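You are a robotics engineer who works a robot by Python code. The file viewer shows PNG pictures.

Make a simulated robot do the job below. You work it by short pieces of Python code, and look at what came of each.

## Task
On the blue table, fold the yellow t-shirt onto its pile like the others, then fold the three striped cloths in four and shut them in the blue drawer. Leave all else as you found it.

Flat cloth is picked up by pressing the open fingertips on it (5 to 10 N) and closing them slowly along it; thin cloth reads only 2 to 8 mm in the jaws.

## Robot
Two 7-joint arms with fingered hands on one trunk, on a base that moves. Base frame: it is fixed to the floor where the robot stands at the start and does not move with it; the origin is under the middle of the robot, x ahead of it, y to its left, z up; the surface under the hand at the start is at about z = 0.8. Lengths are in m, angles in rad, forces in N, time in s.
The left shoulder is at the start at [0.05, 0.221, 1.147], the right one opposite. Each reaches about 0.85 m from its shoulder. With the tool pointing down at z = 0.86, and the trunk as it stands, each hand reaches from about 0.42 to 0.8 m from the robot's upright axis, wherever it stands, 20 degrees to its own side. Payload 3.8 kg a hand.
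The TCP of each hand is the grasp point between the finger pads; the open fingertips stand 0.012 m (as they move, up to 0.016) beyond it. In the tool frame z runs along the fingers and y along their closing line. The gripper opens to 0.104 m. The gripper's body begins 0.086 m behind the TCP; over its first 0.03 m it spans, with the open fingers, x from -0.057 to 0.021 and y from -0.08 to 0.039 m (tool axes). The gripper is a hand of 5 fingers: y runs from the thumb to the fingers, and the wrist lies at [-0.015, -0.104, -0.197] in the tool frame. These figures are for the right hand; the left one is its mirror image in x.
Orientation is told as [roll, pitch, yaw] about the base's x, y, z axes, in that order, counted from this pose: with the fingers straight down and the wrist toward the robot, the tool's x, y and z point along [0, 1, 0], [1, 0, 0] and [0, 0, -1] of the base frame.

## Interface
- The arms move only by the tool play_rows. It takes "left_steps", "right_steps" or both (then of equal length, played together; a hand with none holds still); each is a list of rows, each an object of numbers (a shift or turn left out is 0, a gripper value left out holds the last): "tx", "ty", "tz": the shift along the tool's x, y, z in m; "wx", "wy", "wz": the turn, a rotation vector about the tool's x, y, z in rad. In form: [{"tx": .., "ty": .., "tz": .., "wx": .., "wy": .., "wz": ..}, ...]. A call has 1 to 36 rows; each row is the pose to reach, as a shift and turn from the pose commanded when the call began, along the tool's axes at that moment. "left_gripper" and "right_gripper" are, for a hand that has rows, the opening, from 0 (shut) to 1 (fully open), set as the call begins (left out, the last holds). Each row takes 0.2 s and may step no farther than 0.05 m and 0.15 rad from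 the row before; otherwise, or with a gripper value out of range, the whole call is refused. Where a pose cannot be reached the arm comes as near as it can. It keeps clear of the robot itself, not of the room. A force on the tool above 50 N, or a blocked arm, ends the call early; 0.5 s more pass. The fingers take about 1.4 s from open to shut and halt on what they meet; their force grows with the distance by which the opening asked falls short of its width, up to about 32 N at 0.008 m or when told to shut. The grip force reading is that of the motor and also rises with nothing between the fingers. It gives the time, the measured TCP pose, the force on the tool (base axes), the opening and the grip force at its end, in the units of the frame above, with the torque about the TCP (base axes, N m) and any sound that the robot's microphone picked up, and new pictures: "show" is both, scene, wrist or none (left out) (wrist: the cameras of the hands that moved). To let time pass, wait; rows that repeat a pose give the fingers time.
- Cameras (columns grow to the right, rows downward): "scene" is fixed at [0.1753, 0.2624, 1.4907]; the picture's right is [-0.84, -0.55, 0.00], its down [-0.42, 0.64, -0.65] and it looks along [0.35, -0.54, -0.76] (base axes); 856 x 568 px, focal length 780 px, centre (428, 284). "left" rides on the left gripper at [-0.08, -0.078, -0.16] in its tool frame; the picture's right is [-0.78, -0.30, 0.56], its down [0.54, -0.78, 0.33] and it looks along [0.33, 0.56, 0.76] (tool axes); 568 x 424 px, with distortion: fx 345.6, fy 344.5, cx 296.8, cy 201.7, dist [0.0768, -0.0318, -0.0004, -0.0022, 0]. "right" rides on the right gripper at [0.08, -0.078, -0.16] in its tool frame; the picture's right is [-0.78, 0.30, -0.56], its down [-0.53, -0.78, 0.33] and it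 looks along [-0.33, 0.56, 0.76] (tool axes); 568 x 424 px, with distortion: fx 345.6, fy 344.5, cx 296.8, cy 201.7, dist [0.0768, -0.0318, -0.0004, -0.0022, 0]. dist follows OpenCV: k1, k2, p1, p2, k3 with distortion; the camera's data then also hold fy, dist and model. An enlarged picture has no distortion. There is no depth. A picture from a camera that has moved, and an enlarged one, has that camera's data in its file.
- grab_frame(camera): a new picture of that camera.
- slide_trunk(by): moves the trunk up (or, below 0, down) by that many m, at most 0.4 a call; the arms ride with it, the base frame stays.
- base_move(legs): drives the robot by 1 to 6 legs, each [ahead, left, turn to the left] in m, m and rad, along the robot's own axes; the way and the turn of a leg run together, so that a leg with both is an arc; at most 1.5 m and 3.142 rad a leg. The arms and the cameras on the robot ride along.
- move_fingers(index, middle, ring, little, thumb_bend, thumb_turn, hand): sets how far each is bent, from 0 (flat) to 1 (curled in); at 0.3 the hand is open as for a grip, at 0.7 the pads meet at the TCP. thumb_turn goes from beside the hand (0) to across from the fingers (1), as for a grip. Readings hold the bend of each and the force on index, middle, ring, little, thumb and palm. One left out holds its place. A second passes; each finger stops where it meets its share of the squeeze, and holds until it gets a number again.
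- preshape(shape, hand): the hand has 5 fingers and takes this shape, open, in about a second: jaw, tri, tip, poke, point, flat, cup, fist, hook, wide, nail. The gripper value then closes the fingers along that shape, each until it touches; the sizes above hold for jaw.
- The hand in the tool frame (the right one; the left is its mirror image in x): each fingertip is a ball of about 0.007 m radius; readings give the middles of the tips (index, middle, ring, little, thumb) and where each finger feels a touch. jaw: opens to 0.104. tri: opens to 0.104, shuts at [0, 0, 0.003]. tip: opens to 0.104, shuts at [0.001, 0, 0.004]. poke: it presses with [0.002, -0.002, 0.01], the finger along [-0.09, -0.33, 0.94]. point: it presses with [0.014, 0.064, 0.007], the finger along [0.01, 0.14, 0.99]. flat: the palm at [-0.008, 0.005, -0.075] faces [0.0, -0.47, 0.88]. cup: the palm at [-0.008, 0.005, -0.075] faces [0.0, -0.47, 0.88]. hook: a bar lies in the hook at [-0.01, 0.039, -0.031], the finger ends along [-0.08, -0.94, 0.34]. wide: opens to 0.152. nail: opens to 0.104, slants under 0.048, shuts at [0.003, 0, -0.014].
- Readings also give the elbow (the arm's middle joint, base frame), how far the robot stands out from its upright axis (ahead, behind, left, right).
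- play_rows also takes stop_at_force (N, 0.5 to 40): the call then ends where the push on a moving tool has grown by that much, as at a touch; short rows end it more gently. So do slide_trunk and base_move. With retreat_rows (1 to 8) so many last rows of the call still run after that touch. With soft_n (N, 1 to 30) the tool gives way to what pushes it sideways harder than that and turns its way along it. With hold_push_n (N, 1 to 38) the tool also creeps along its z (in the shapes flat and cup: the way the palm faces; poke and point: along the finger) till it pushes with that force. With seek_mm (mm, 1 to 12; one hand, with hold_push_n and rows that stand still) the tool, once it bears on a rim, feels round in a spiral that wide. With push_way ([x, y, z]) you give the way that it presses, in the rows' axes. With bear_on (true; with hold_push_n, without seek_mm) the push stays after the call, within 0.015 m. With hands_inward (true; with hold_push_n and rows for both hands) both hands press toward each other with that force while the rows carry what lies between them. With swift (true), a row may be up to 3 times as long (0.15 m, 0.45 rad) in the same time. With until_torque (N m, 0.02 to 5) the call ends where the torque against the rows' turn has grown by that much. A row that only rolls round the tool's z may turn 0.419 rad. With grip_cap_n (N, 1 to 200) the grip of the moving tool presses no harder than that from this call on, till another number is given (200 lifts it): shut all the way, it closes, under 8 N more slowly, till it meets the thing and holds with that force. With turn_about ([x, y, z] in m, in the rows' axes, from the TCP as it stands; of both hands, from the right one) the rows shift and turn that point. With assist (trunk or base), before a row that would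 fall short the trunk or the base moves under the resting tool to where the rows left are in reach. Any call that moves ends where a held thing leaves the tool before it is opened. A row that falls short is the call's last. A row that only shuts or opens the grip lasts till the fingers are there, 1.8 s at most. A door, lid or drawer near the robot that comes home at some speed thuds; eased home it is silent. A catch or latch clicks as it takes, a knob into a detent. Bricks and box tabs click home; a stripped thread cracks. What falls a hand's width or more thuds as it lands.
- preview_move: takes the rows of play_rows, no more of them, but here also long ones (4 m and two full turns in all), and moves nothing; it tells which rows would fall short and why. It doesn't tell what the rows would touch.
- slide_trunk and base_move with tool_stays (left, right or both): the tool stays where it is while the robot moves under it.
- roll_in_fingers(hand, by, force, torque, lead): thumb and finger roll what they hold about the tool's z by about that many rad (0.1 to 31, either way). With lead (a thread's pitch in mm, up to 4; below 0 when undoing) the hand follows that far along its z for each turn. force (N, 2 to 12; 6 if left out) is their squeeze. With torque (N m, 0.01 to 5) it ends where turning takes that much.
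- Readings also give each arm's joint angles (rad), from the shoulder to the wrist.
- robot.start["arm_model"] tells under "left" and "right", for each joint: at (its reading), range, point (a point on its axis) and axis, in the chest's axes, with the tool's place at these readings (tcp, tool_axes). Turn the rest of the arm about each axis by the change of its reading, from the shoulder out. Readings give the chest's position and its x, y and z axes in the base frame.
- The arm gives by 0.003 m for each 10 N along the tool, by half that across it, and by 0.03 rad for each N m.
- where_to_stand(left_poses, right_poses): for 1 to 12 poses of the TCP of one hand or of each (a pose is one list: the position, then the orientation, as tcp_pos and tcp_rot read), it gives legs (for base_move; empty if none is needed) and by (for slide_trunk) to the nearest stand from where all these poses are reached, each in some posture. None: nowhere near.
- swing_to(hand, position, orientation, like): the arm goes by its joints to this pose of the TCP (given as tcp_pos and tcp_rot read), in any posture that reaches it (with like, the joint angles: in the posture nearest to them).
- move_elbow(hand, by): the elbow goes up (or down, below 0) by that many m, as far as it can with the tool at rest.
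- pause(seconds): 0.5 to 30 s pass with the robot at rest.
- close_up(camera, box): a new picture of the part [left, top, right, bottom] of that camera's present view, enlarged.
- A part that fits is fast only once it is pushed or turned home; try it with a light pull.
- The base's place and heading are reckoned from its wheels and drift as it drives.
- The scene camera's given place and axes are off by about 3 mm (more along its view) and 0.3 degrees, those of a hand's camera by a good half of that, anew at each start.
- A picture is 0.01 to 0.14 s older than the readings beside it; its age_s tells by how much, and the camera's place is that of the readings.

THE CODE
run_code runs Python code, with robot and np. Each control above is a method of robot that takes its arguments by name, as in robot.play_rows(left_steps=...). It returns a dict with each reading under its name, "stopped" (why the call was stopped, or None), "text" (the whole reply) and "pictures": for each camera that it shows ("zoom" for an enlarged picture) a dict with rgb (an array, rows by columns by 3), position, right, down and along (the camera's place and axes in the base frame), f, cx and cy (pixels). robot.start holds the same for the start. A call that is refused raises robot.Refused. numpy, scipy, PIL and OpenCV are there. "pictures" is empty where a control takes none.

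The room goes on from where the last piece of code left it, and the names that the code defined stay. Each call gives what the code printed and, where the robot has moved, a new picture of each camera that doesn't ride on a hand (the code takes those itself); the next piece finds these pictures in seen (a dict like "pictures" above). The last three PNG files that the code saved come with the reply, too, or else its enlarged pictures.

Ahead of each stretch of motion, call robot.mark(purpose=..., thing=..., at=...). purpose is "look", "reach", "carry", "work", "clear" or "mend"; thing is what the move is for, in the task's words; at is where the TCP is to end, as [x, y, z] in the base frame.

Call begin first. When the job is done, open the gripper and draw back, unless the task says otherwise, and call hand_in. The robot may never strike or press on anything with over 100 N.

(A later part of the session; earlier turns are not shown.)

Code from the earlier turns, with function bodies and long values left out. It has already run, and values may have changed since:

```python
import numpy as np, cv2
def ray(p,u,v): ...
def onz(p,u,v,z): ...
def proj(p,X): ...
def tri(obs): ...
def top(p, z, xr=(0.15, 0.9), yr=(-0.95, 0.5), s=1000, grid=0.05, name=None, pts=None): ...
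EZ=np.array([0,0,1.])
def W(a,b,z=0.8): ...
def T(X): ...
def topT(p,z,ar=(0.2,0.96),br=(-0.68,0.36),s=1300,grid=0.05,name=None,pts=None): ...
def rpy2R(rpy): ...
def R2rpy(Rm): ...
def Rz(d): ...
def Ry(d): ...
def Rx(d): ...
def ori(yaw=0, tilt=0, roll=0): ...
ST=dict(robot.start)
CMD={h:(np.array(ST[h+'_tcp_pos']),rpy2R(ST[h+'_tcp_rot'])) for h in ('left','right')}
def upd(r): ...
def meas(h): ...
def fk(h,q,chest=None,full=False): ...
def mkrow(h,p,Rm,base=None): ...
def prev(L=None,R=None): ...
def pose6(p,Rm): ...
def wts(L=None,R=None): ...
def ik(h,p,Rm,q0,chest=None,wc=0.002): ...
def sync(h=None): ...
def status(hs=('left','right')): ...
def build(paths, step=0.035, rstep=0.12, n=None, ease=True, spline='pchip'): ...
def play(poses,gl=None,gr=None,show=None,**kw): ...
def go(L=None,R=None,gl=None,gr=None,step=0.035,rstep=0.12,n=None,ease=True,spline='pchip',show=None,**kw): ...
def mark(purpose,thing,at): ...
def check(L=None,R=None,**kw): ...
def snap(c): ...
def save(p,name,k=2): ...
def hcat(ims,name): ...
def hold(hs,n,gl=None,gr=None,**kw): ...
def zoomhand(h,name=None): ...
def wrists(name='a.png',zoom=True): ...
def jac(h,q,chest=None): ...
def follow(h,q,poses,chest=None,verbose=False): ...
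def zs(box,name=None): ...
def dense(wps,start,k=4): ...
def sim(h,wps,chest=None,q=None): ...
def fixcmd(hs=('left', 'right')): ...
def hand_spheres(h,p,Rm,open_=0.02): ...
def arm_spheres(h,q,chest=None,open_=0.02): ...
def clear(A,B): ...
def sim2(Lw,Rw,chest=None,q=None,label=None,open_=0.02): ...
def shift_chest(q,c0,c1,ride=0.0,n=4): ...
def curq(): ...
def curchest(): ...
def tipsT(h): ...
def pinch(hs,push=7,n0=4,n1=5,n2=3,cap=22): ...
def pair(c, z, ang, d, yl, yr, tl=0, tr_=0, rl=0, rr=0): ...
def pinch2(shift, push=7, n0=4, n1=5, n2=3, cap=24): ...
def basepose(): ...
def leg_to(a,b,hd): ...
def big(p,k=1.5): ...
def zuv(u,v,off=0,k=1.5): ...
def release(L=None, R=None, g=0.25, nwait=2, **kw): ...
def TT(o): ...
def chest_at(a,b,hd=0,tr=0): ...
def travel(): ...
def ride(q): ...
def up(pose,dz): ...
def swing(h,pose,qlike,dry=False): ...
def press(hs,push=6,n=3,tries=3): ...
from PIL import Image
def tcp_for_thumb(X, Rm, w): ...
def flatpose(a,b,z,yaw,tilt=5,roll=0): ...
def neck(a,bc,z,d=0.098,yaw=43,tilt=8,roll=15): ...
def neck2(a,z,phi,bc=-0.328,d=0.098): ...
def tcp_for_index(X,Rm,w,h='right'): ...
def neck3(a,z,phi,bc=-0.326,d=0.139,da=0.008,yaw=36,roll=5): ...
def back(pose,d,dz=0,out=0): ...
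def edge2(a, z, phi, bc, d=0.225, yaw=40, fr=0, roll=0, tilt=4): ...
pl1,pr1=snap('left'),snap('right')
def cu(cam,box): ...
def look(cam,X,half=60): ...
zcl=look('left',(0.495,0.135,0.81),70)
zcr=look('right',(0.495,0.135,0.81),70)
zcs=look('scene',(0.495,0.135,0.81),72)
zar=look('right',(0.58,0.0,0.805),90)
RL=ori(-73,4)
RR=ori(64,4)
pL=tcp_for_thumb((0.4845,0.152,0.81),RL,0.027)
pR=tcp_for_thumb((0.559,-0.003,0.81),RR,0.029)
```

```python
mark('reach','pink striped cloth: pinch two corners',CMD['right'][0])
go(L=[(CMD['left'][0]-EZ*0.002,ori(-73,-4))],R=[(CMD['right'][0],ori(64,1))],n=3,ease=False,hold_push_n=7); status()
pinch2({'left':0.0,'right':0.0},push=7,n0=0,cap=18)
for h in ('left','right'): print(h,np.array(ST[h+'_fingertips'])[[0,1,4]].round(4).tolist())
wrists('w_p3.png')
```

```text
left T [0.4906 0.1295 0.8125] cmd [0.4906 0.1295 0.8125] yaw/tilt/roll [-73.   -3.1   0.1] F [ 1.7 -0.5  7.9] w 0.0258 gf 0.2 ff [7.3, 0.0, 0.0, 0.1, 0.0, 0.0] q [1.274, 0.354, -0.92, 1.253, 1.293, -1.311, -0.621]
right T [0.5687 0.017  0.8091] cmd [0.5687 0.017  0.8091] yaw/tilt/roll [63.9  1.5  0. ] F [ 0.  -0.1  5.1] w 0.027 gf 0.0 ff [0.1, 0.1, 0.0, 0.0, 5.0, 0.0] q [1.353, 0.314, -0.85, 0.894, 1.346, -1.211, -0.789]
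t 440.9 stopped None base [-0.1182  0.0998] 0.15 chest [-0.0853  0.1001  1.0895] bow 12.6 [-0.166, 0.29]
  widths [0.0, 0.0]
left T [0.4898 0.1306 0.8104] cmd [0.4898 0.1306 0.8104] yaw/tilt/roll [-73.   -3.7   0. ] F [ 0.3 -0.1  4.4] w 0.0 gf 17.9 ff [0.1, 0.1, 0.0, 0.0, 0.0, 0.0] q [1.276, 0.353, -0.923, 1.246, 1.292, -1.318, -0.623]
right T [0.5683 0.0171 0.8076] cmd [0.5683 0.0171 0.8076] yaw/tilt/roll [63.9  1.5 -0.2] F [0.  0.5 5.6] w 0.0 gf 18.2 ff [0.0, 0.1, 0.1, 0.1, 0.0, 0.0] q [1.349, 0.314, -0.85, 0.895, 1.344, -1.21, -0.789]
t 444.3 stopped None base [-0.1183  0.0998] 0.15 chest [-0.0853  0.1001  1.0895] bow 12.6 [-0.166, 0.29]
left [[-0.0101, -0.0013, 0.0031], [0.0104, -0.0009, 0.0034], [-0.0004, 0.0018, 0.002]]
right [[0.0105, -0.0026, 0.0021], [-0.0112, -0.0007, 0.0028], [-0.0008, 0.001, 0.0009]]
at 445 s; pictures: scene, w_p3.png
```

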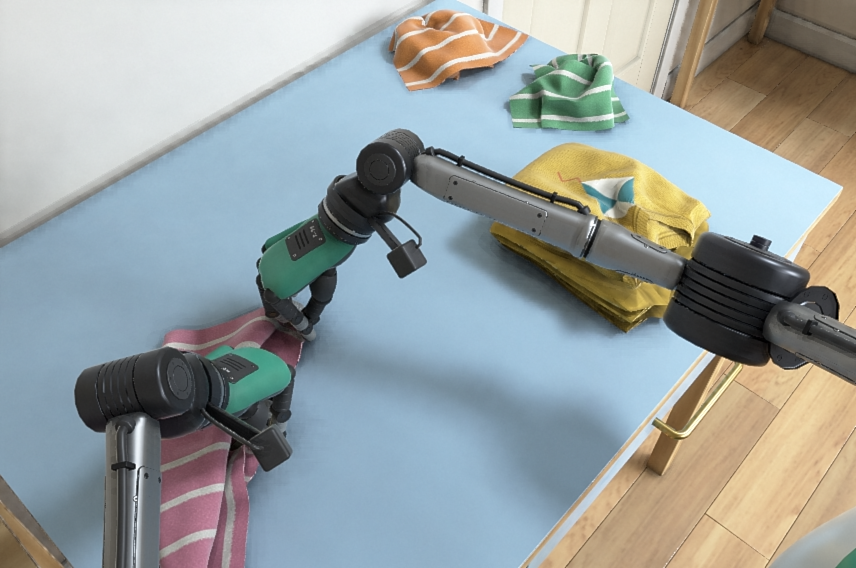

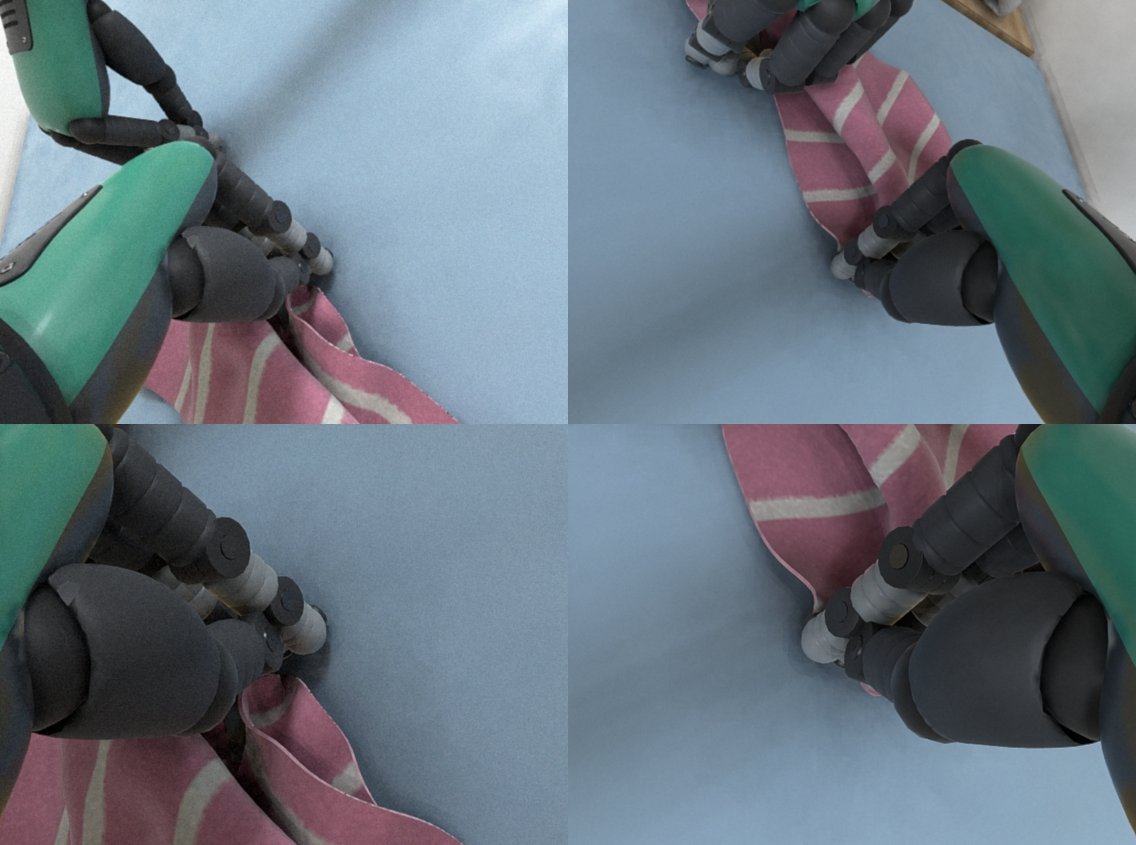

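```python
mark('work','pink striped cloth: lift by two corners',CMD['right'][0]+EZ*0.05)
L1=(W(0.487,0.135,0.855),ori(-70,0)); R1=(W(0.558,0.017,0.855),ori(62,2))
go(L=[L1],R=[R1],step=0.015); status()
for h in ('left','right'): print(h,np.array(ST[h+'_fingertips'])[[0,1,4]].round(4).tolist())
wrists('w_p4.png')
```

```text
left T [0.487  0.1346 0.8551] cmd [0.487 0.135 0.855] yaw/tilt/roll [-70.   -0.2  -0.2] F [0.5 0.5 0.4] w 0.0 gf 17.6 ff [0.1, 0.0, 0.1, 0.0, 0.1, 0.1] q [1.286, 0.405, -0.864, 1.36, 1.309, -1.339, -0.522]
right T [0.5577 0.0169 0.8553] cmd [0.558 0.017 0.855] yaw/tilt/roll [62.3  1.7 -0. ] F [ 0.1 -0.4  0. ] w 0.0 gf 17.6 ff [0.0, 0.1, 0.1, 0.0, 0.1, 0.1] q [1.368, 0.375, -0.829, 1.058, 1.325, -1.276, -0.642]
t 447.9 stopped None base [-0.1182  0.0998] 0.15 chest [-0.084   0.1002  1.0895] bow 12.7 [-0.166, 0.29]
left [[-0.0061, 0.0017, 0.004], [0.0111, 0.0018, 0.0047], [0.0018, 0.0007, 0.0009]]
right [[0.0061, 0.0015, 0.0038], [-0.0122, 0.003, 0.004], [-0.0023, 0.0033, 0.0014]]
at 449 s; pictures: scene, w_p4.png
```

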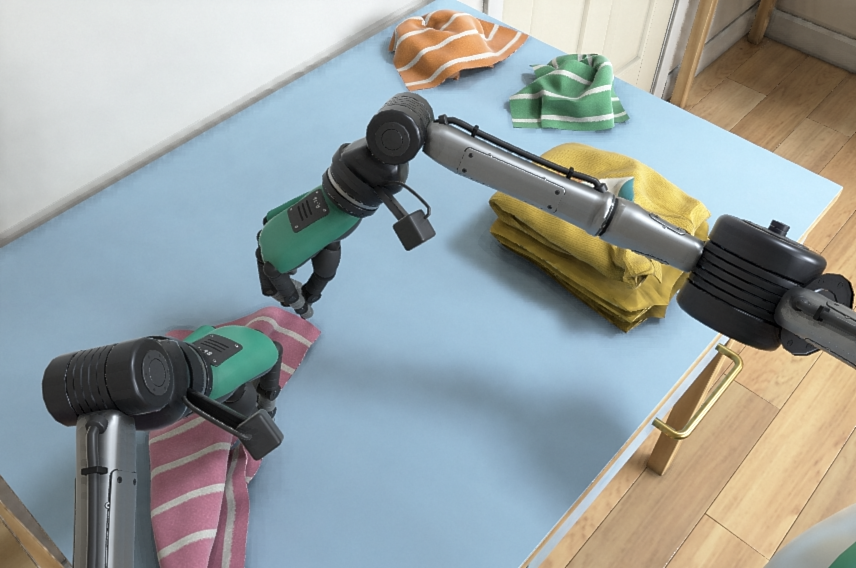

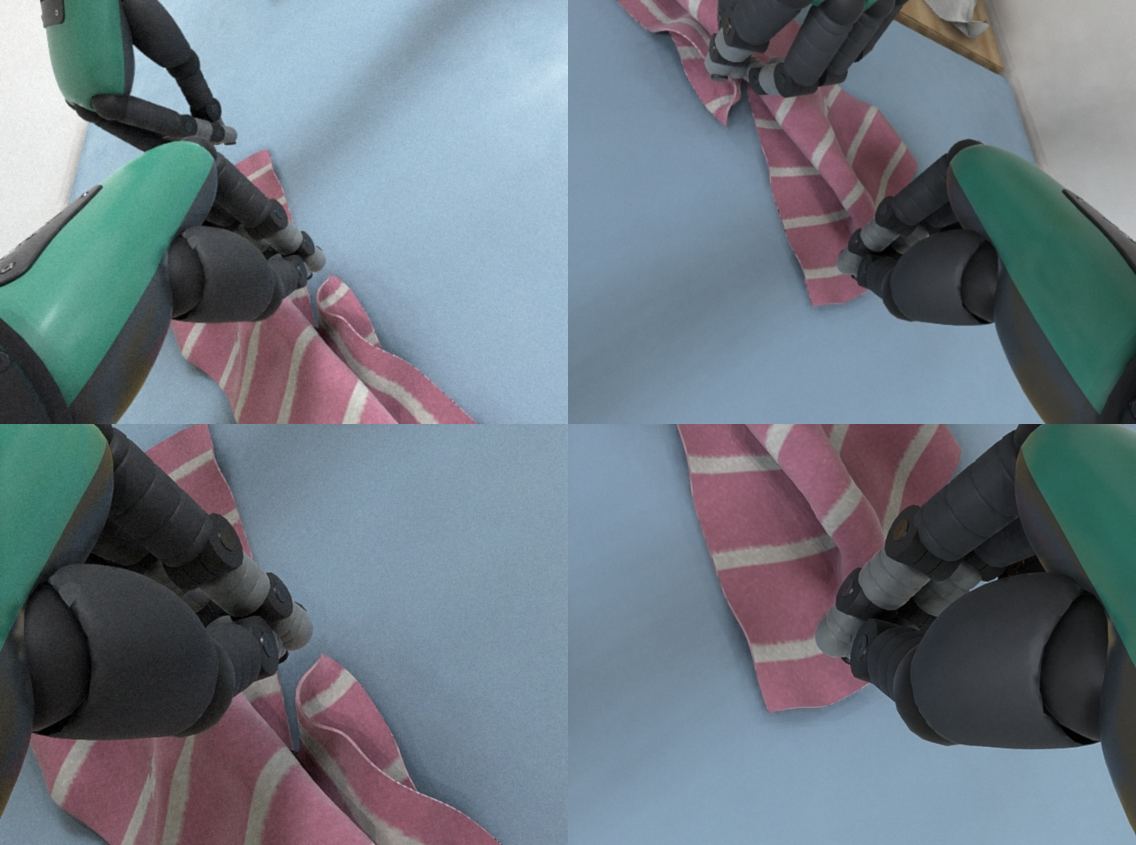

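```python
zcl=look('left',(0.49,0.15,0.81),70); zcr=look('right',(0.49,0.15,0.81),70); zar=look('right',(0.58,0.03,0.805),110); zal=look('left',(0.56,0.02,0.805),60)
Image.fromarray(np.vstack([np.hstack([zcl['rgb'][:420],zcr['rgb'][:420]]),np.hstack([zar['rgb'][:420],zal['rgb'][:420]])])).save('c_p2.png')
pl1,pr1=snap('left'),snap('right')
hcat([topT(pl1,0.802,(0.42,0.68),(-0.04,0.24),2000,grid=0.02),topT(pr1,0.802,(0.42,0.68),(-0.04,0.24),2000,grid=0.02)],'t_p2.png')
print([k for k in ST if k.startswith('left_')])
```

```text
['left_tcp_pos', 'left_tcp_rot', 'left_wrist_force', 'left_ft_torque', 'left_gripper_width', 'left_gripper_force', 'left_shape', 'left_bend', 'left_finger forces', 'left_fingertips', 'left_joint angles', 'left_elbow', 'left_mean force', 'left_touch']
at 453 s; pictures: c_p2.png, t_p2.png
```

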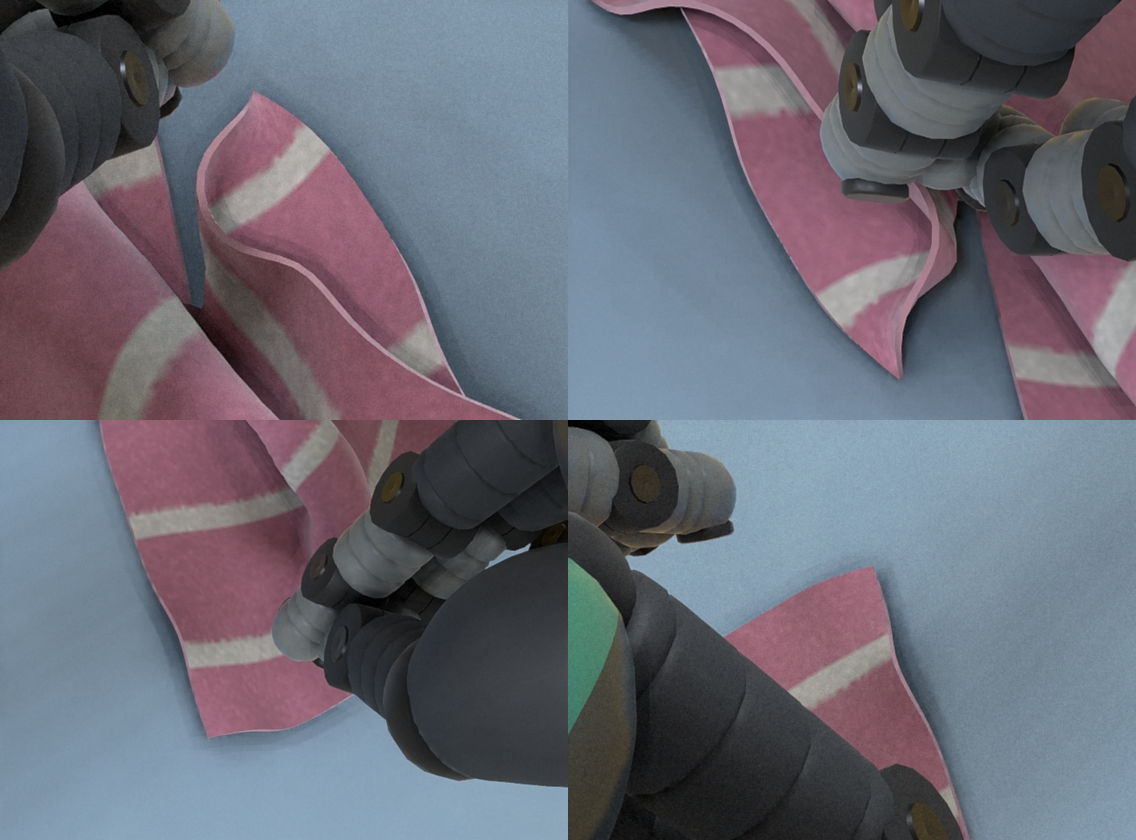

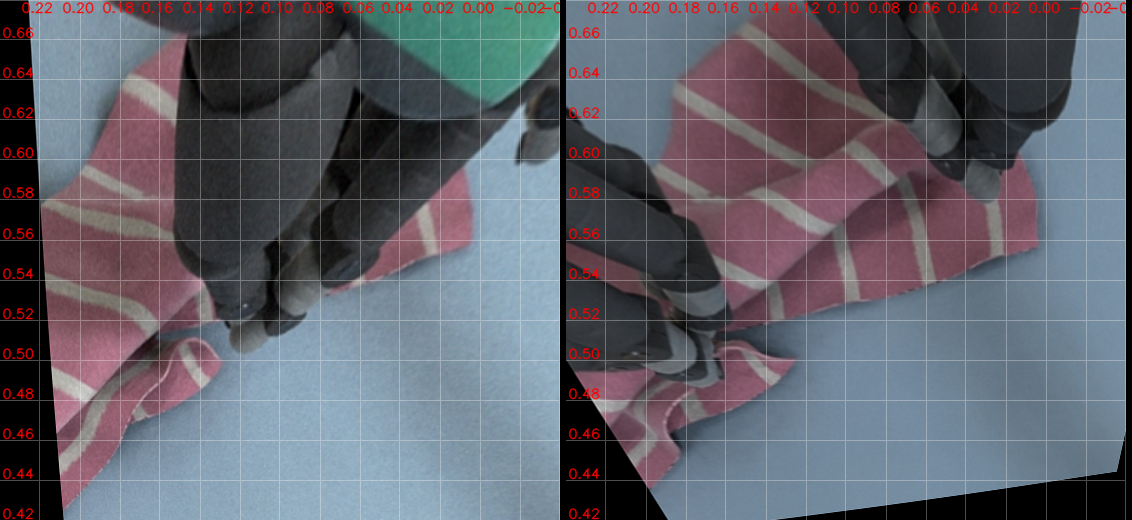

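```python
def cop(h,z0):
    p,Rm=meas(h); F=np.array(ST[h+'_wrist_force'])-z0[h][0]; tq=np.array(ST[h+'_ft_torque'])-z0[h][1]
    Ft=Rm.T@F; tt=Rm.T@tq; zc=0.011
    y=(tt[0]+zc*Ft[1])/Ft[2]; x=(zc*Ft[0]-tt[1])/Ft[2]
    print(h,'Fz',round(-Ft[2],1),'cop x,y',round(x,4),round(y,4),'touch',ST.get(h+'_touch'),'tips',np.array(ST[h+'_fingertips'])[[0,1,4]].round(4).tolist()); return y
def zero(): return {h:(np.array(ST[h+'_wrist_force']),np.array(ST[h+'_ft_torque'])) for h in ('left','right')}
Z0=zero(); print(Z0)
RL=ori(-68,-1); RR=ori(70,-0.5)
pL=tcp_for_thumb((0.4745,0.1845,0.81),RL,0.042); pL[2]=0.816
pR=tcp_for_thumb((0.5615,0.0115,0.81),RR,0.042); pR[2]=0.813
print(T(pL),T(pR))
sim2([(pL,RL)],[(pR,RR)],curchest(),curq(),'',open_=0.042)
mark('mend','pink striped cloth: pinch two corners again, larger bite',pR)
go(L=[(pL+EZ*0.025,RL),(pL,RL)],R=[(pR+EZ*0.025,RR),(pR,RR)],gl=0.405,gr=0.405,step=0.015)
hold(['left','right'],4,hold_push_n=9); status()
for h in ('left','right'): cop(h,Z0)
wrists('w_p5.png')
```

```text
{'left': (array([0.6, 0.4, 0.4]), array([-0.05,  0.07, -0.05])), 'right': (array([ 0. , -0.4,  0. ]), array([ 0.05, -0.01,  0.01]))}
[0.4854 0.1576 0.816 ] [0.5714 0.0388 0.813 ]
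 l: err 0.000@0 marg 0.72 j6@0 elb [0.19 0.43 0.95] | r: err 0.000@0 marg 0.42 j4@0 elb [ 0.23 -0.16  1.  ] |  clear (0.036, 4, 3) @ 0
left T [0.4842 0.157  0.812 ] cmd [0.4842 0.157  0.812 ] yaw/tilt/roll [-68.   -1.1   0.1] F [0.9 0.2 9.3] w 0.0418 gf 0.0 ff [1.0, 0.0, 0.1, 0.0, 0.0, 0.0] q [1.203, 0.454, -0.867, 1.375, 1.276, -1.281, -0.546]
right T [0.5708 0.0394 0.8081] cmd [0.5708 0.0394 0.8081] yaw/tilt/roll [70.2 -0.2 -0.1] F [0.2 0.4 7.4] w 0.0422 gf 0.1 ff [0.0, 0.0, 0.1, 0.0, 0.1, 0.1] q [1.419, 0.19, -0.845, 0.703, 1.347, -1.262, -0.937]
t 456.3 stopped None base [-0.1182  0.0998] 0.15 chest [-0.0857  0.1001  1.0894] bow 12.6 [-0.166, 0.29]
left Fz 8.9 cop x,y 0.0054 -0.0312 touch [[-0.0099, 0.0281, 0.012], None, None, None, None] tips [[-0.0056, 0.0283, 0.0038], [0.011, 0.0274, 0.0041], [0.0008, -0.0289, 0.0025]]
right Fz 7.4 cop x,y -0.0138 0.0158 touch [None, None, None, None, [0.0039, -0.0253, 0.0119]] tips [[0.0061, 0.0277, 0.004], [-0.0108, 0.0265, 0.0034], [0.0004, -0.0299, 0.0028]]
at 456 s; pictures: scene, w_p5.png
```

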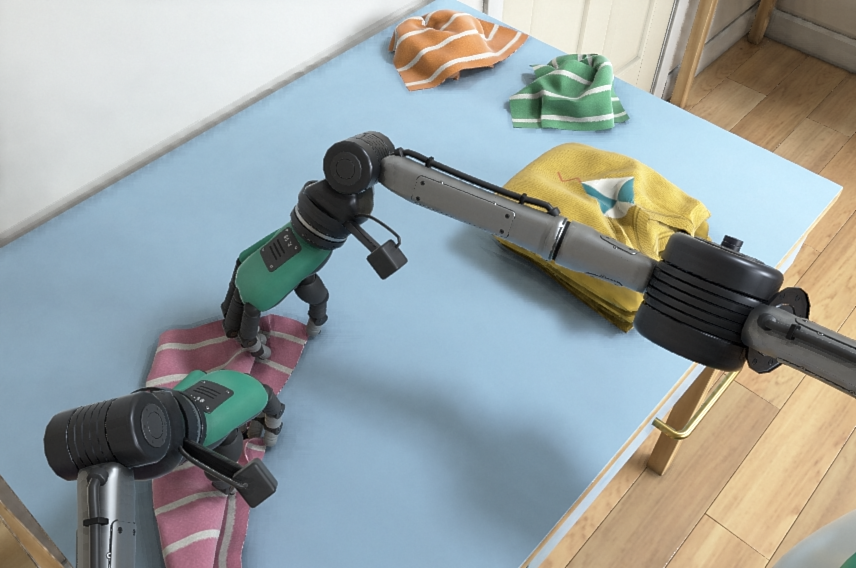

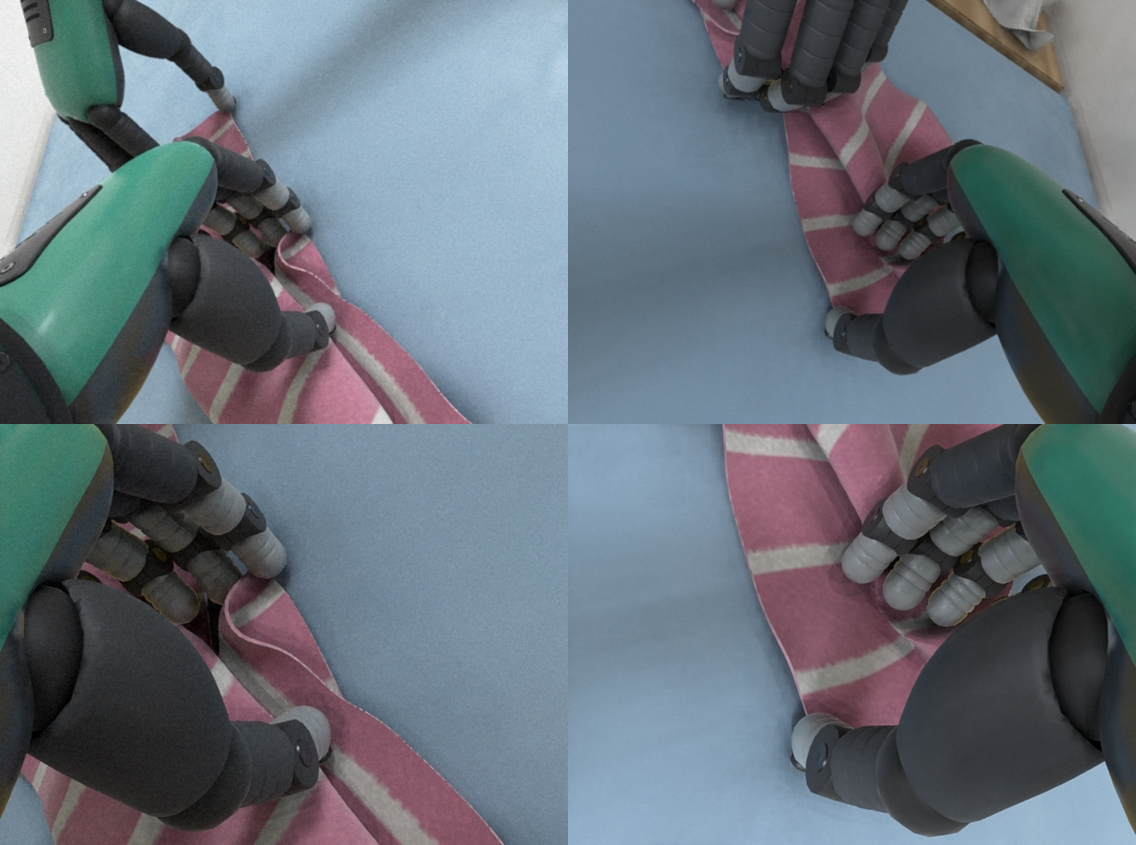

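```python
pinch2({'left':-0.012,'right':-0.008},push=8,n0=0,n1=6,cap=20)
for h in ('left','right'): cop(h,Z0)
wrists('w_p6.png')
```

```text
widths [0.0, 0.0]
left T [0.4803 0.1679 0.8121] cmd [0.4803 0.1679 0.8121] yaw/tilt/roll [-67.9  -1.    0.3] F [0.6 0.4 7.2] w 0.0 gf 19.8 ff [0.0, 0.0, 0.1, 0.0, 0.1, 0.0] q [1.185, 0.489, -0.853, 1.412, 1.285, -1.285, -0.548]
right T [0.5678 0.0319 0.8094] cmd [0.5678 0.0319 0.8094] yaw/tilt/roll [70.1 -0.6 -0.1] F [-0.5  0.5  5.5] w 0.0 gf 20.1 ff [0.1, 0.0, 0.0, 0.1, 0.0, 0.0] q [1.408, 0.218, -0.843, 0.745, 1.344, -1.276, -0.922]
t 459.2 stopped None base [-0.1182  0.0998] 0.15 chest [-0.0855  0.1001  1.0893] bow 12.6 [-0.166, 0.29]
left Fz 6.8 cop x,y 0.0077 -0.0148 touch [[-0.0099, 0.0281, 0.012], None, None, None, None] tips [[-0.0054, -0.002, 0.0022], [0.0109, 0.0053, 0.0047], [0.0018, -0.0067, 0.0018]]
right Fz 5.5 cop x,y -0.0123 -0.0202 touch [None, None, None, None, [0.0036, -0.0154, 0.013]] tips [[0.0056, 0.0046, 0.0041], [-0.01, 0.0049, 0.004], [-0.0002, -0.0092, 0.0047]]
at 460 s; pictures: scene, w_p6.png
```

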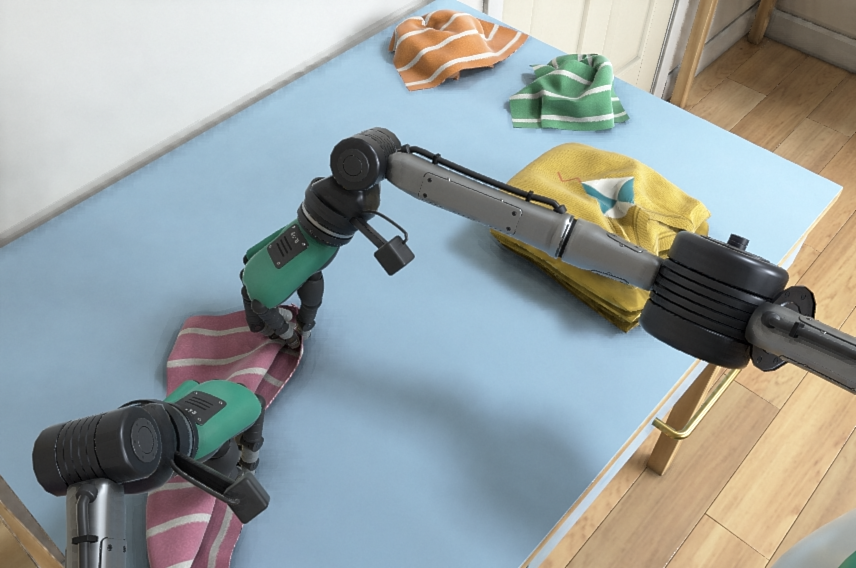

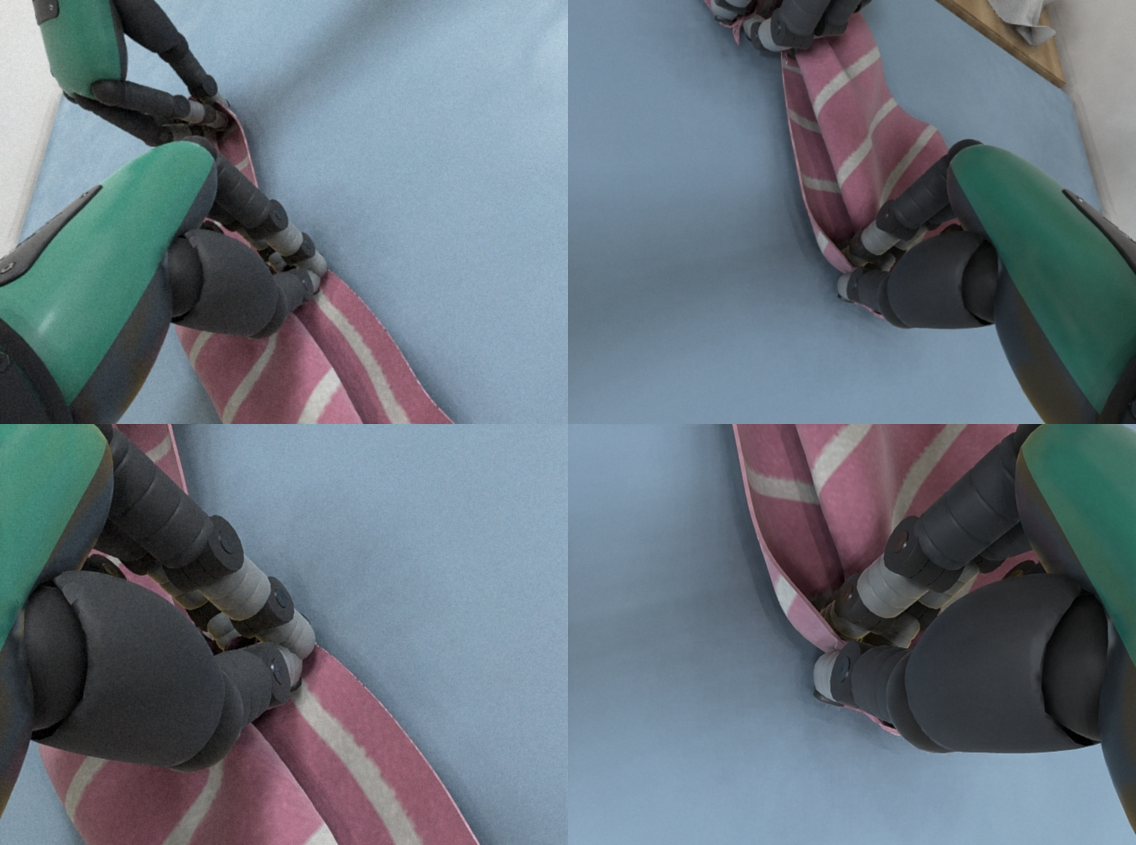

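```python
mark('work','pink striped cloth: lift by two corners',CMD['right'][0]+EZ*0.06)
L1=(W(0.475,0.172,0.87),ori(-62,0)); R1=(W(0.555,0.025,0.87),ori(64,2))
go(L=[L1],R=[R1],step=0.015); status()
for h in ('left','right'): print(h,np.array(ST[h+'_fingertips'])[[0,1,4]].round(4).tolist())
wrists('w_p7.png')
```

```text
left T [0.4756 0.1724 0.8699] cmd [0.475 0.172 0.87 ] yaw/tilt/roll [-62.   -0.3  -0.4] F [0.6 0.4 0.8] w 0.0 gf 19.9 ff [0.0, 0.0, 0.0, 0.0, 0.0, 0.0] q [1.237, 0.525, -0.808, 1.522, 1.269, -1.358, -0.358]
right T [0.5557 0.0251 0.8701] cmd [0.555 0.025 0.87 ] yaw/tilt/roll [64.3  1.8  0.2] F [-0.1  0.2  0.1] w 0.0 gf 20.2 ff [0.0, 0.0, 0.0, 0.0, 0.0, 0.1] q [1.386, 0.346, -0.798, 1.04, 1.319, -1.321, -0.665]
t 461.9 stopped None base [-0.1182  0.0998] 0.15 chest [-0.0838  0.1004  1.0893] bow 12.7 [-0.166, 0.29]
left [[-0.0064, -0.0024, 0.0028], [0.0109, 0.0053, 0.0047], [0.0021, -0.0067, 0.0012]]
right [[0.0067, 0.0025, 0.0034], [-0.0105, 0.0062, 0.004], [-0.0002, -0.0092, 0.0047]]
at 462 s; pictures: scene, w_p7.png
```

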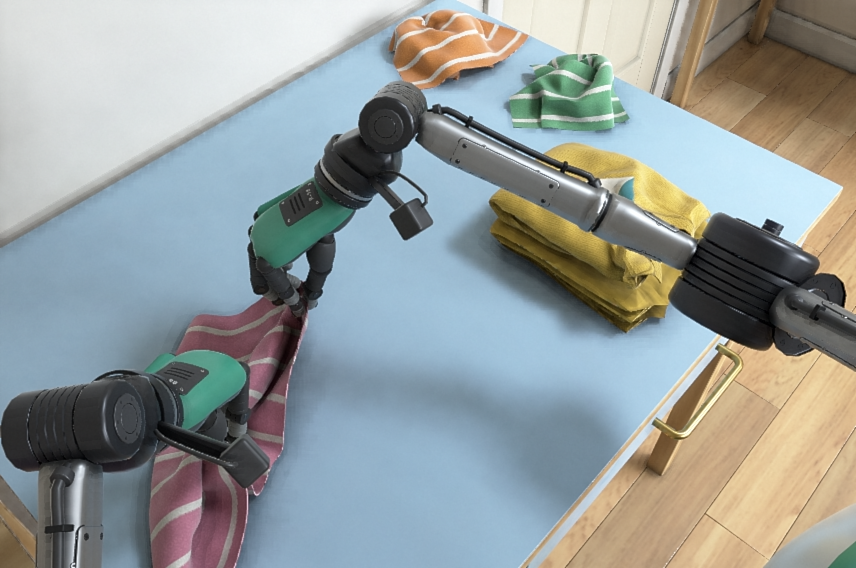

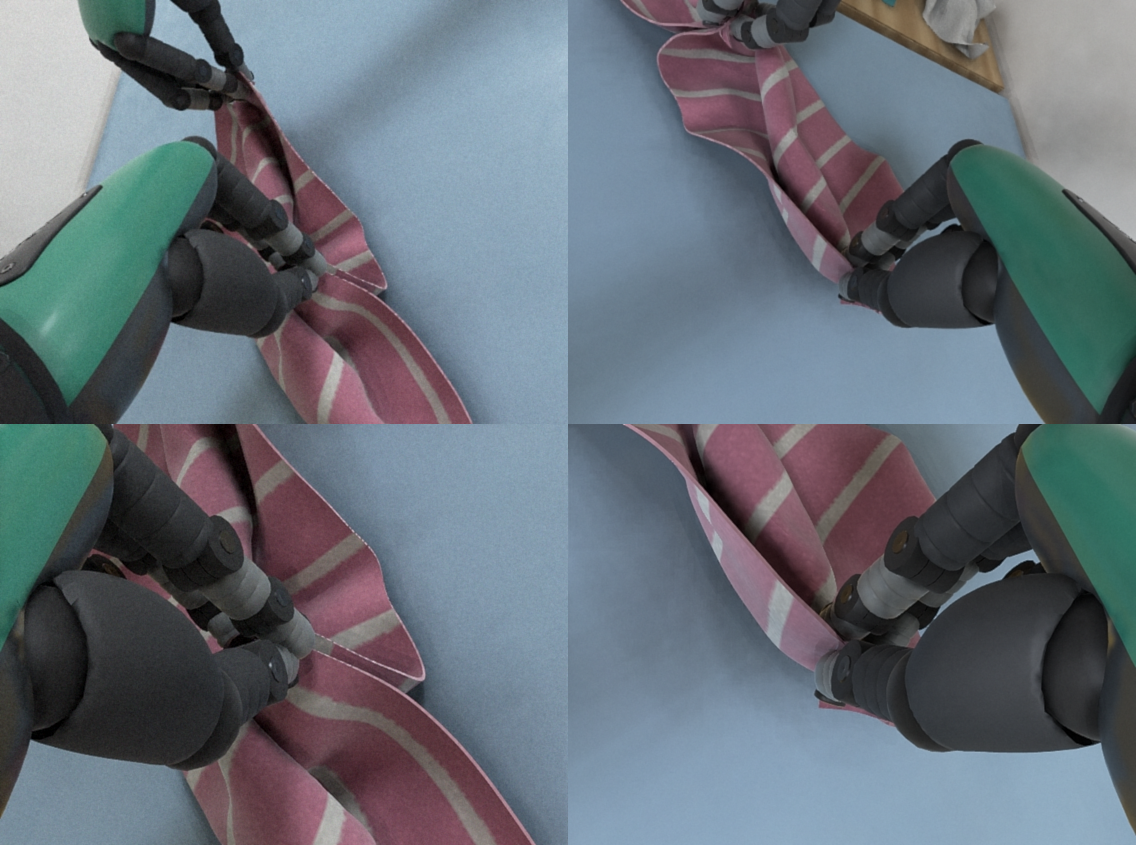

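```python
S=[edge2(0.48,0.97,0,0.115,0.18,50,fr=12),edge2(0.37,1.085,12,0.14,0.20,42)]
sim2([s[0] for s in S],[s[1] for s in S],curchest(),curq(),'')
mark('work','pink striped cloth: hang it from two corners',S[-1][1][0])
go(L=[s[0] for s in S],R=[s[1] for s in S],step=0.03); status()
for h in ('left','right'): print(h,np.array(ST[h+'_fingertips'])[[0,1,4]].round(4).tolist())
wrists('w_p8.png')
```

```text
l: err 0.000@0 marg 0.36 j4@1 elb [0.18 0.47 0.97] | r: err 0.000@0 marg 0.38 j4@1 elb [ 0.22 -0.22  0.99] |  clear (0.081, 3, 3) @ 0
left T [0.3716 0.2399 1.0854] cmd [0.37  0.24  1.085] yaw/tilt/roll [-43.2  12.5   7.7] F [0.8 0.1 0.4] w 0.0 gf 20.5 ff [0.0, 0.1, 0.0, 0.0, 0.1, 0.0] q [1.363, 0.852, -0.482, 2.14, 1.312, -1.571, 0.232]
right T [0.3718 0.0392 1.0855] cmd [0.37  0.04  1.085] yaw/tilt/roll [43.4 12.5 -8.2] F [-0.5 -0.5  0.4] w 0.0 gf 20.2 ff [0.0, 0.0, 0.1, 0.0, 0.0, 0.0] q [1.487, 0.654, -0.656, 2.122, 1.155, -1.618, 0.391]
t 464.9 stopped None base [-0.1182  0.0998] 0.15 chest [-0.0839  0.1002  1.0898] bow 12.6 [-0.166, 0.29]
left [[-0.0064, -0.0024, 0.0028], [0.011, 0.0063, 0.0059], [0.0021, -0.0047, 0.0019]]
right [[0.0067, 0.0025, 0.0034], [-0.0105, 0.0062, 0.004], [-0.0011, -0.0087, 0.0049]]
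at 466 s; pictures: scene, w_p8.png
```

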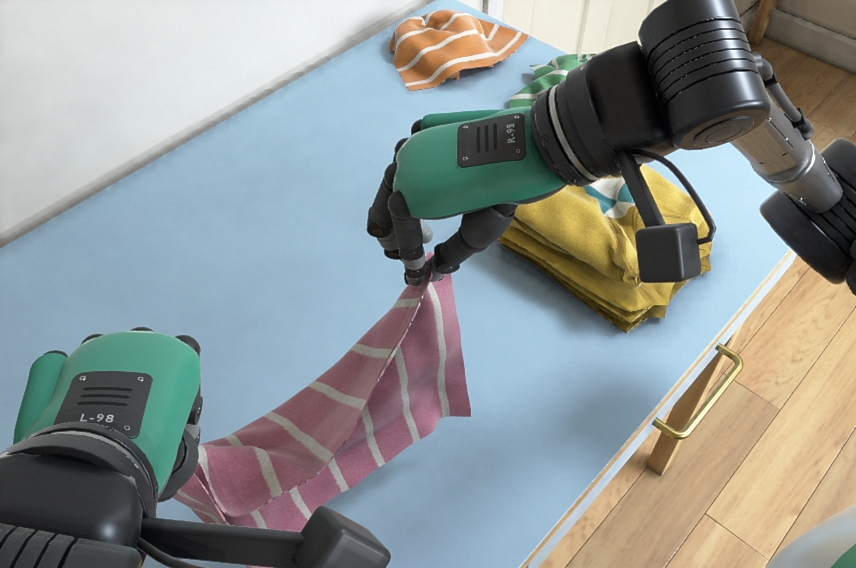

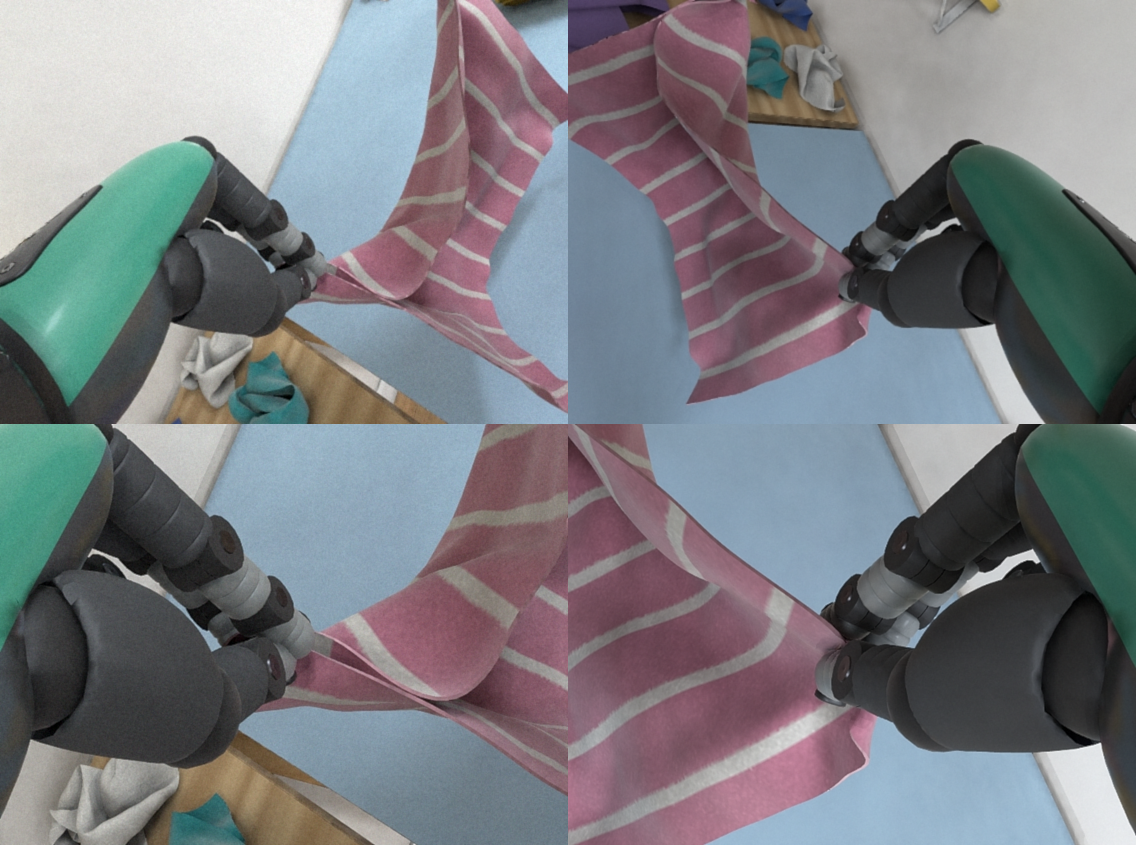

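```python
pl,pr,ps=snap('left'),snap('right'),snap('scene')
def big(p,s=2): return cv2.resize(p['rgb'],None,fx=s,fy=s,interpolation=cv2.INTER_CUBIC)
zl=cu('left',[280,0,568,424]); zr=cu('right',[0,0,320,424]); zz=cu('scene',[150,230,500,568])
Image.fromarray(big(pl)).save('bl.png'); Image.fromarray(big(pr)).save('br.png'); Image.fromarray(zz['rgb']).save('zz.png')
```

```text
at 471 s; pictures: bl.png, br.png, zz.png
```

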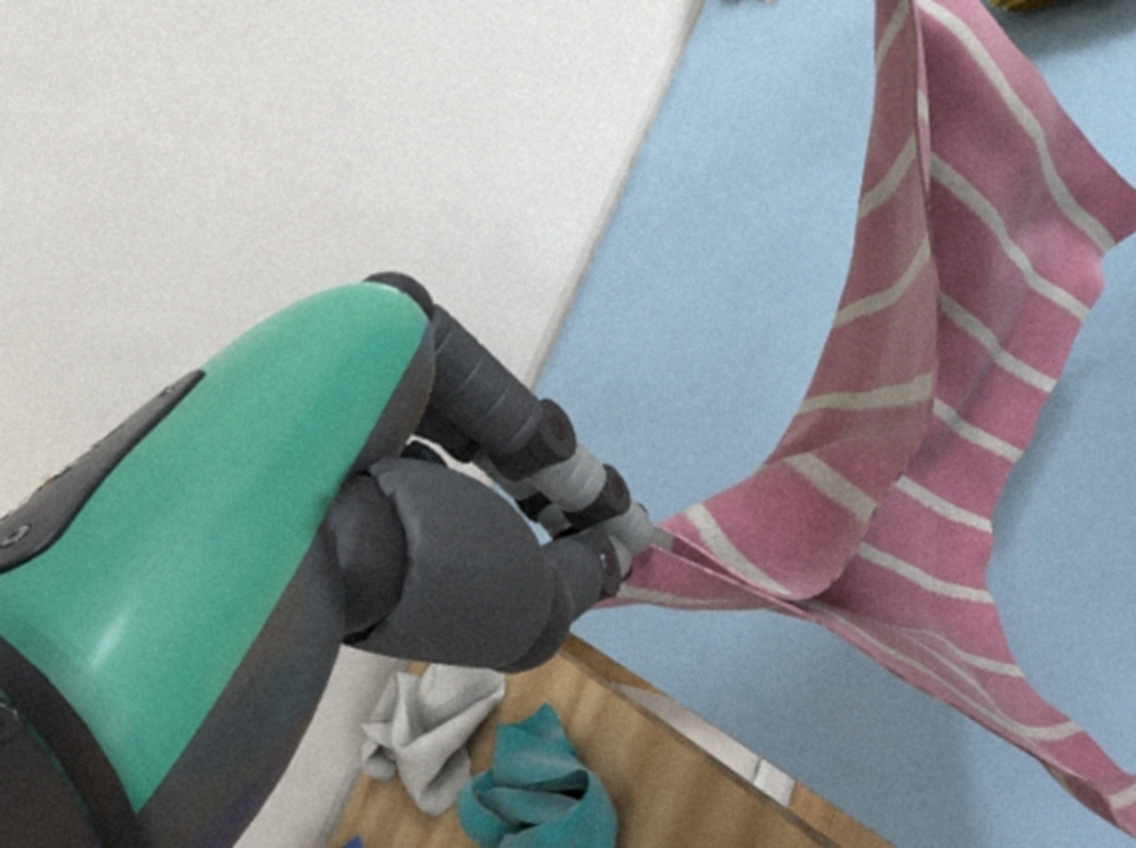

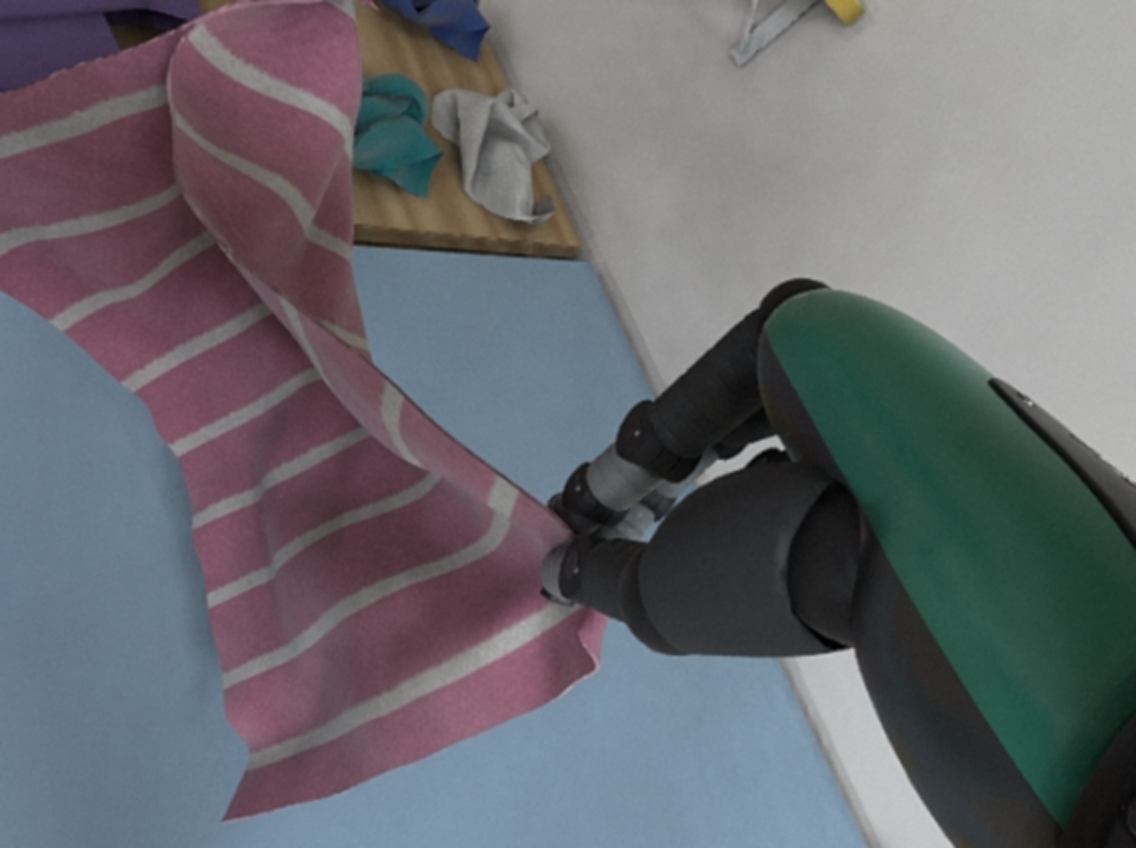

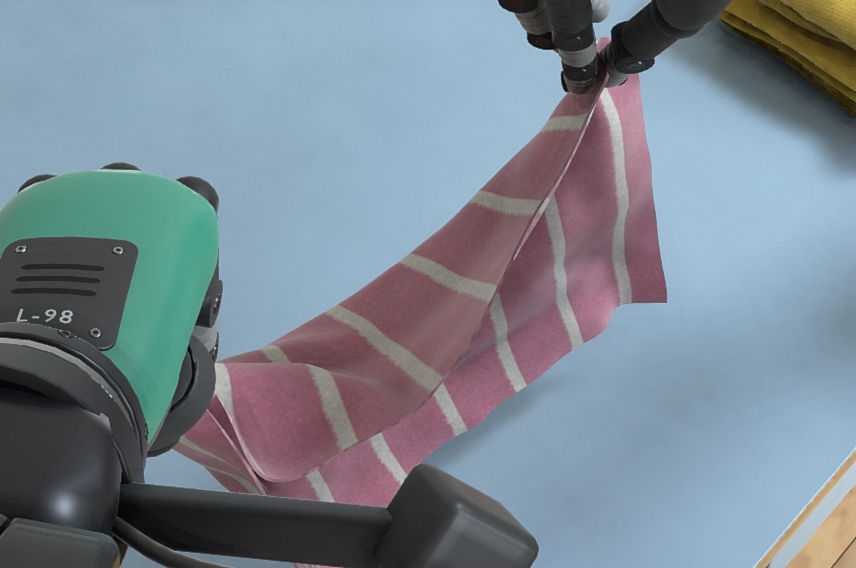

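```python
low=[((248,760),(1110,248)),((224,680),(1085,312)),((207,600),(1052,385)),((193,521),(1020,457)),((174,451),(991,525)),((126,385),(991,597)),((57,322),(1022,670))]
P=[TT([(pr,a[0]/2,a[1]/2),(pl,b[0]/2,b[1]/2)]) for a,b in low]
for x in P: print(x)
print(np.linalg.norm(np.diff([x[0] for x in P],axis=0),axis=1))
print('top7',TT([(pr,95,16.5),(pl,395,296)]),'top6',TT([(pr,86.5,56.5),(pl,435,255)]),'top5',TT([(pr,111,122),(pl,466,192)]))
print('B',TT([(pr,111,410.5),(zz,667,302)]))
```

```text
(array([0.3694, 0.0094, 0.8617]), array([0.001, 0.001]))
(array([0.3702, 0.0453, 0.8613]), array([0.0008, 0.0008]))
(array([0.3763, 0.0828, 0.8543]), array([0.001, 0.001]))
(array([0.3811, 0.122 , 0.8521]), array([0.002, 0.002]))
(array([0.3834, 0.1592, 0.8519]), array([0.0019, 0.0019]))
(array([0.3702, 0.194 , 0.8591]), array([0.0015, 0.0015]))
(array([0.3455, 0.2206, 0.8742]), array([0.0022, 0.0022]))
[0.036  0.0386 0.0396 0.0373 0.0379 0.0393]
top7 (array([0.3447, 0.234 , 1.0406]), array([0.0019, 0.0019])) top6 (array([0.3327, 0.2045, 1.0362]), array([0.0013, 0.0013])) top5 (array([0.3334, 0.1624, 1.0311]), array([0.0028, 0.0028]))
B (array([ 0.3485, -0.0044,  0.8852]), array([0.0026, 0.0026]))
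at 471 s; pictures: none, as the robot has not moved
```

```python
S=[edge2(0.35,1.045,10,0.116,0.25,40)]
sim2([s[0] for s in S],[s[1] for s in S],curchest(),curq(),'')
mark('work','pink striped cloth: spread it',S[-1][1][0])
go(L=[s[0] for s in S],R=[s[1] for s in S],step=0.015); status()
for h in ('left','right'): print(h,np.array(ST[h+'_fingertips'])[[0,1,4]].round(4).tolist())
wrists('w_p9.png')
```

```text
l: err 0.000@0 marg 0.23 j4@0 elb [0.12 0.55 1.  ] | r: err 0.000@0 marg 0.23 j4@0 elb [ 0.15 -0.33  1.01] |  clear (0.171, 3, 3) @ 0
left T [0.352  0.2408 1.0455] cmd [0.35  0.241 1.045] yaw/tilt/roll [-41.   11.5   6.3] F [ 0.9 -0.   0.1] w 0.0 gf 20.2 ff [0.1, 0.0, 0.0, 0.0, 0.1, 0.1] q [1.223, 0.932, -0.454, 2.265, 1.288, -1.517, 0.304]
right T [ 0.3514 -0.0098  1.0455] cmd [ 0.35  -0.009  1.045] yaw/tilt/roll [40.9 11.6 -6.6] F [-0.3  0.1  0.1] w 0.0 gf 20.0 ff [0.0, 0.1, 0.0, 0.0, 0.0, 0.1] q [1.288, 0.859, -0.536, 2.276, 1.218, -1.548, 0.382]
t 472.4 stopped None base [-0.1182  0.0998] 0.15 chest [-0.0841  0.1002  1.0898] bow 12.6 [-0.166, 0.29]
left [[-0.0064, -0.0024, 0.0028], [0.011, 0.0063, 0.0059], [0.0037, -0.0044, 0.0006]]
right [[0.0067, 0.0025, 0.0034], [-0.0105, 0.0062, 0.004], [-0.0011, -0.0087, 0.0049]]
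Traceback (most recent call last):
  File "code208", line 6, in <module>
    wrists('w_p9.png')
    ~~~~~~^^^^^^^^^^^^
  File "code12", line 8, in wrists
    ims=[snap('left')['rgb'],snap('right')['rgb']]
         ~~~~^^^^^^^^
  File "code10", line 3, in snap
    p=robot.grab_frame(camera=c)['pictures'][c]; P[c]=p; return p
                                                 ~^^^
TypeError: list indices must be integers or slices, not str
at 473 s; pictures: scene
```

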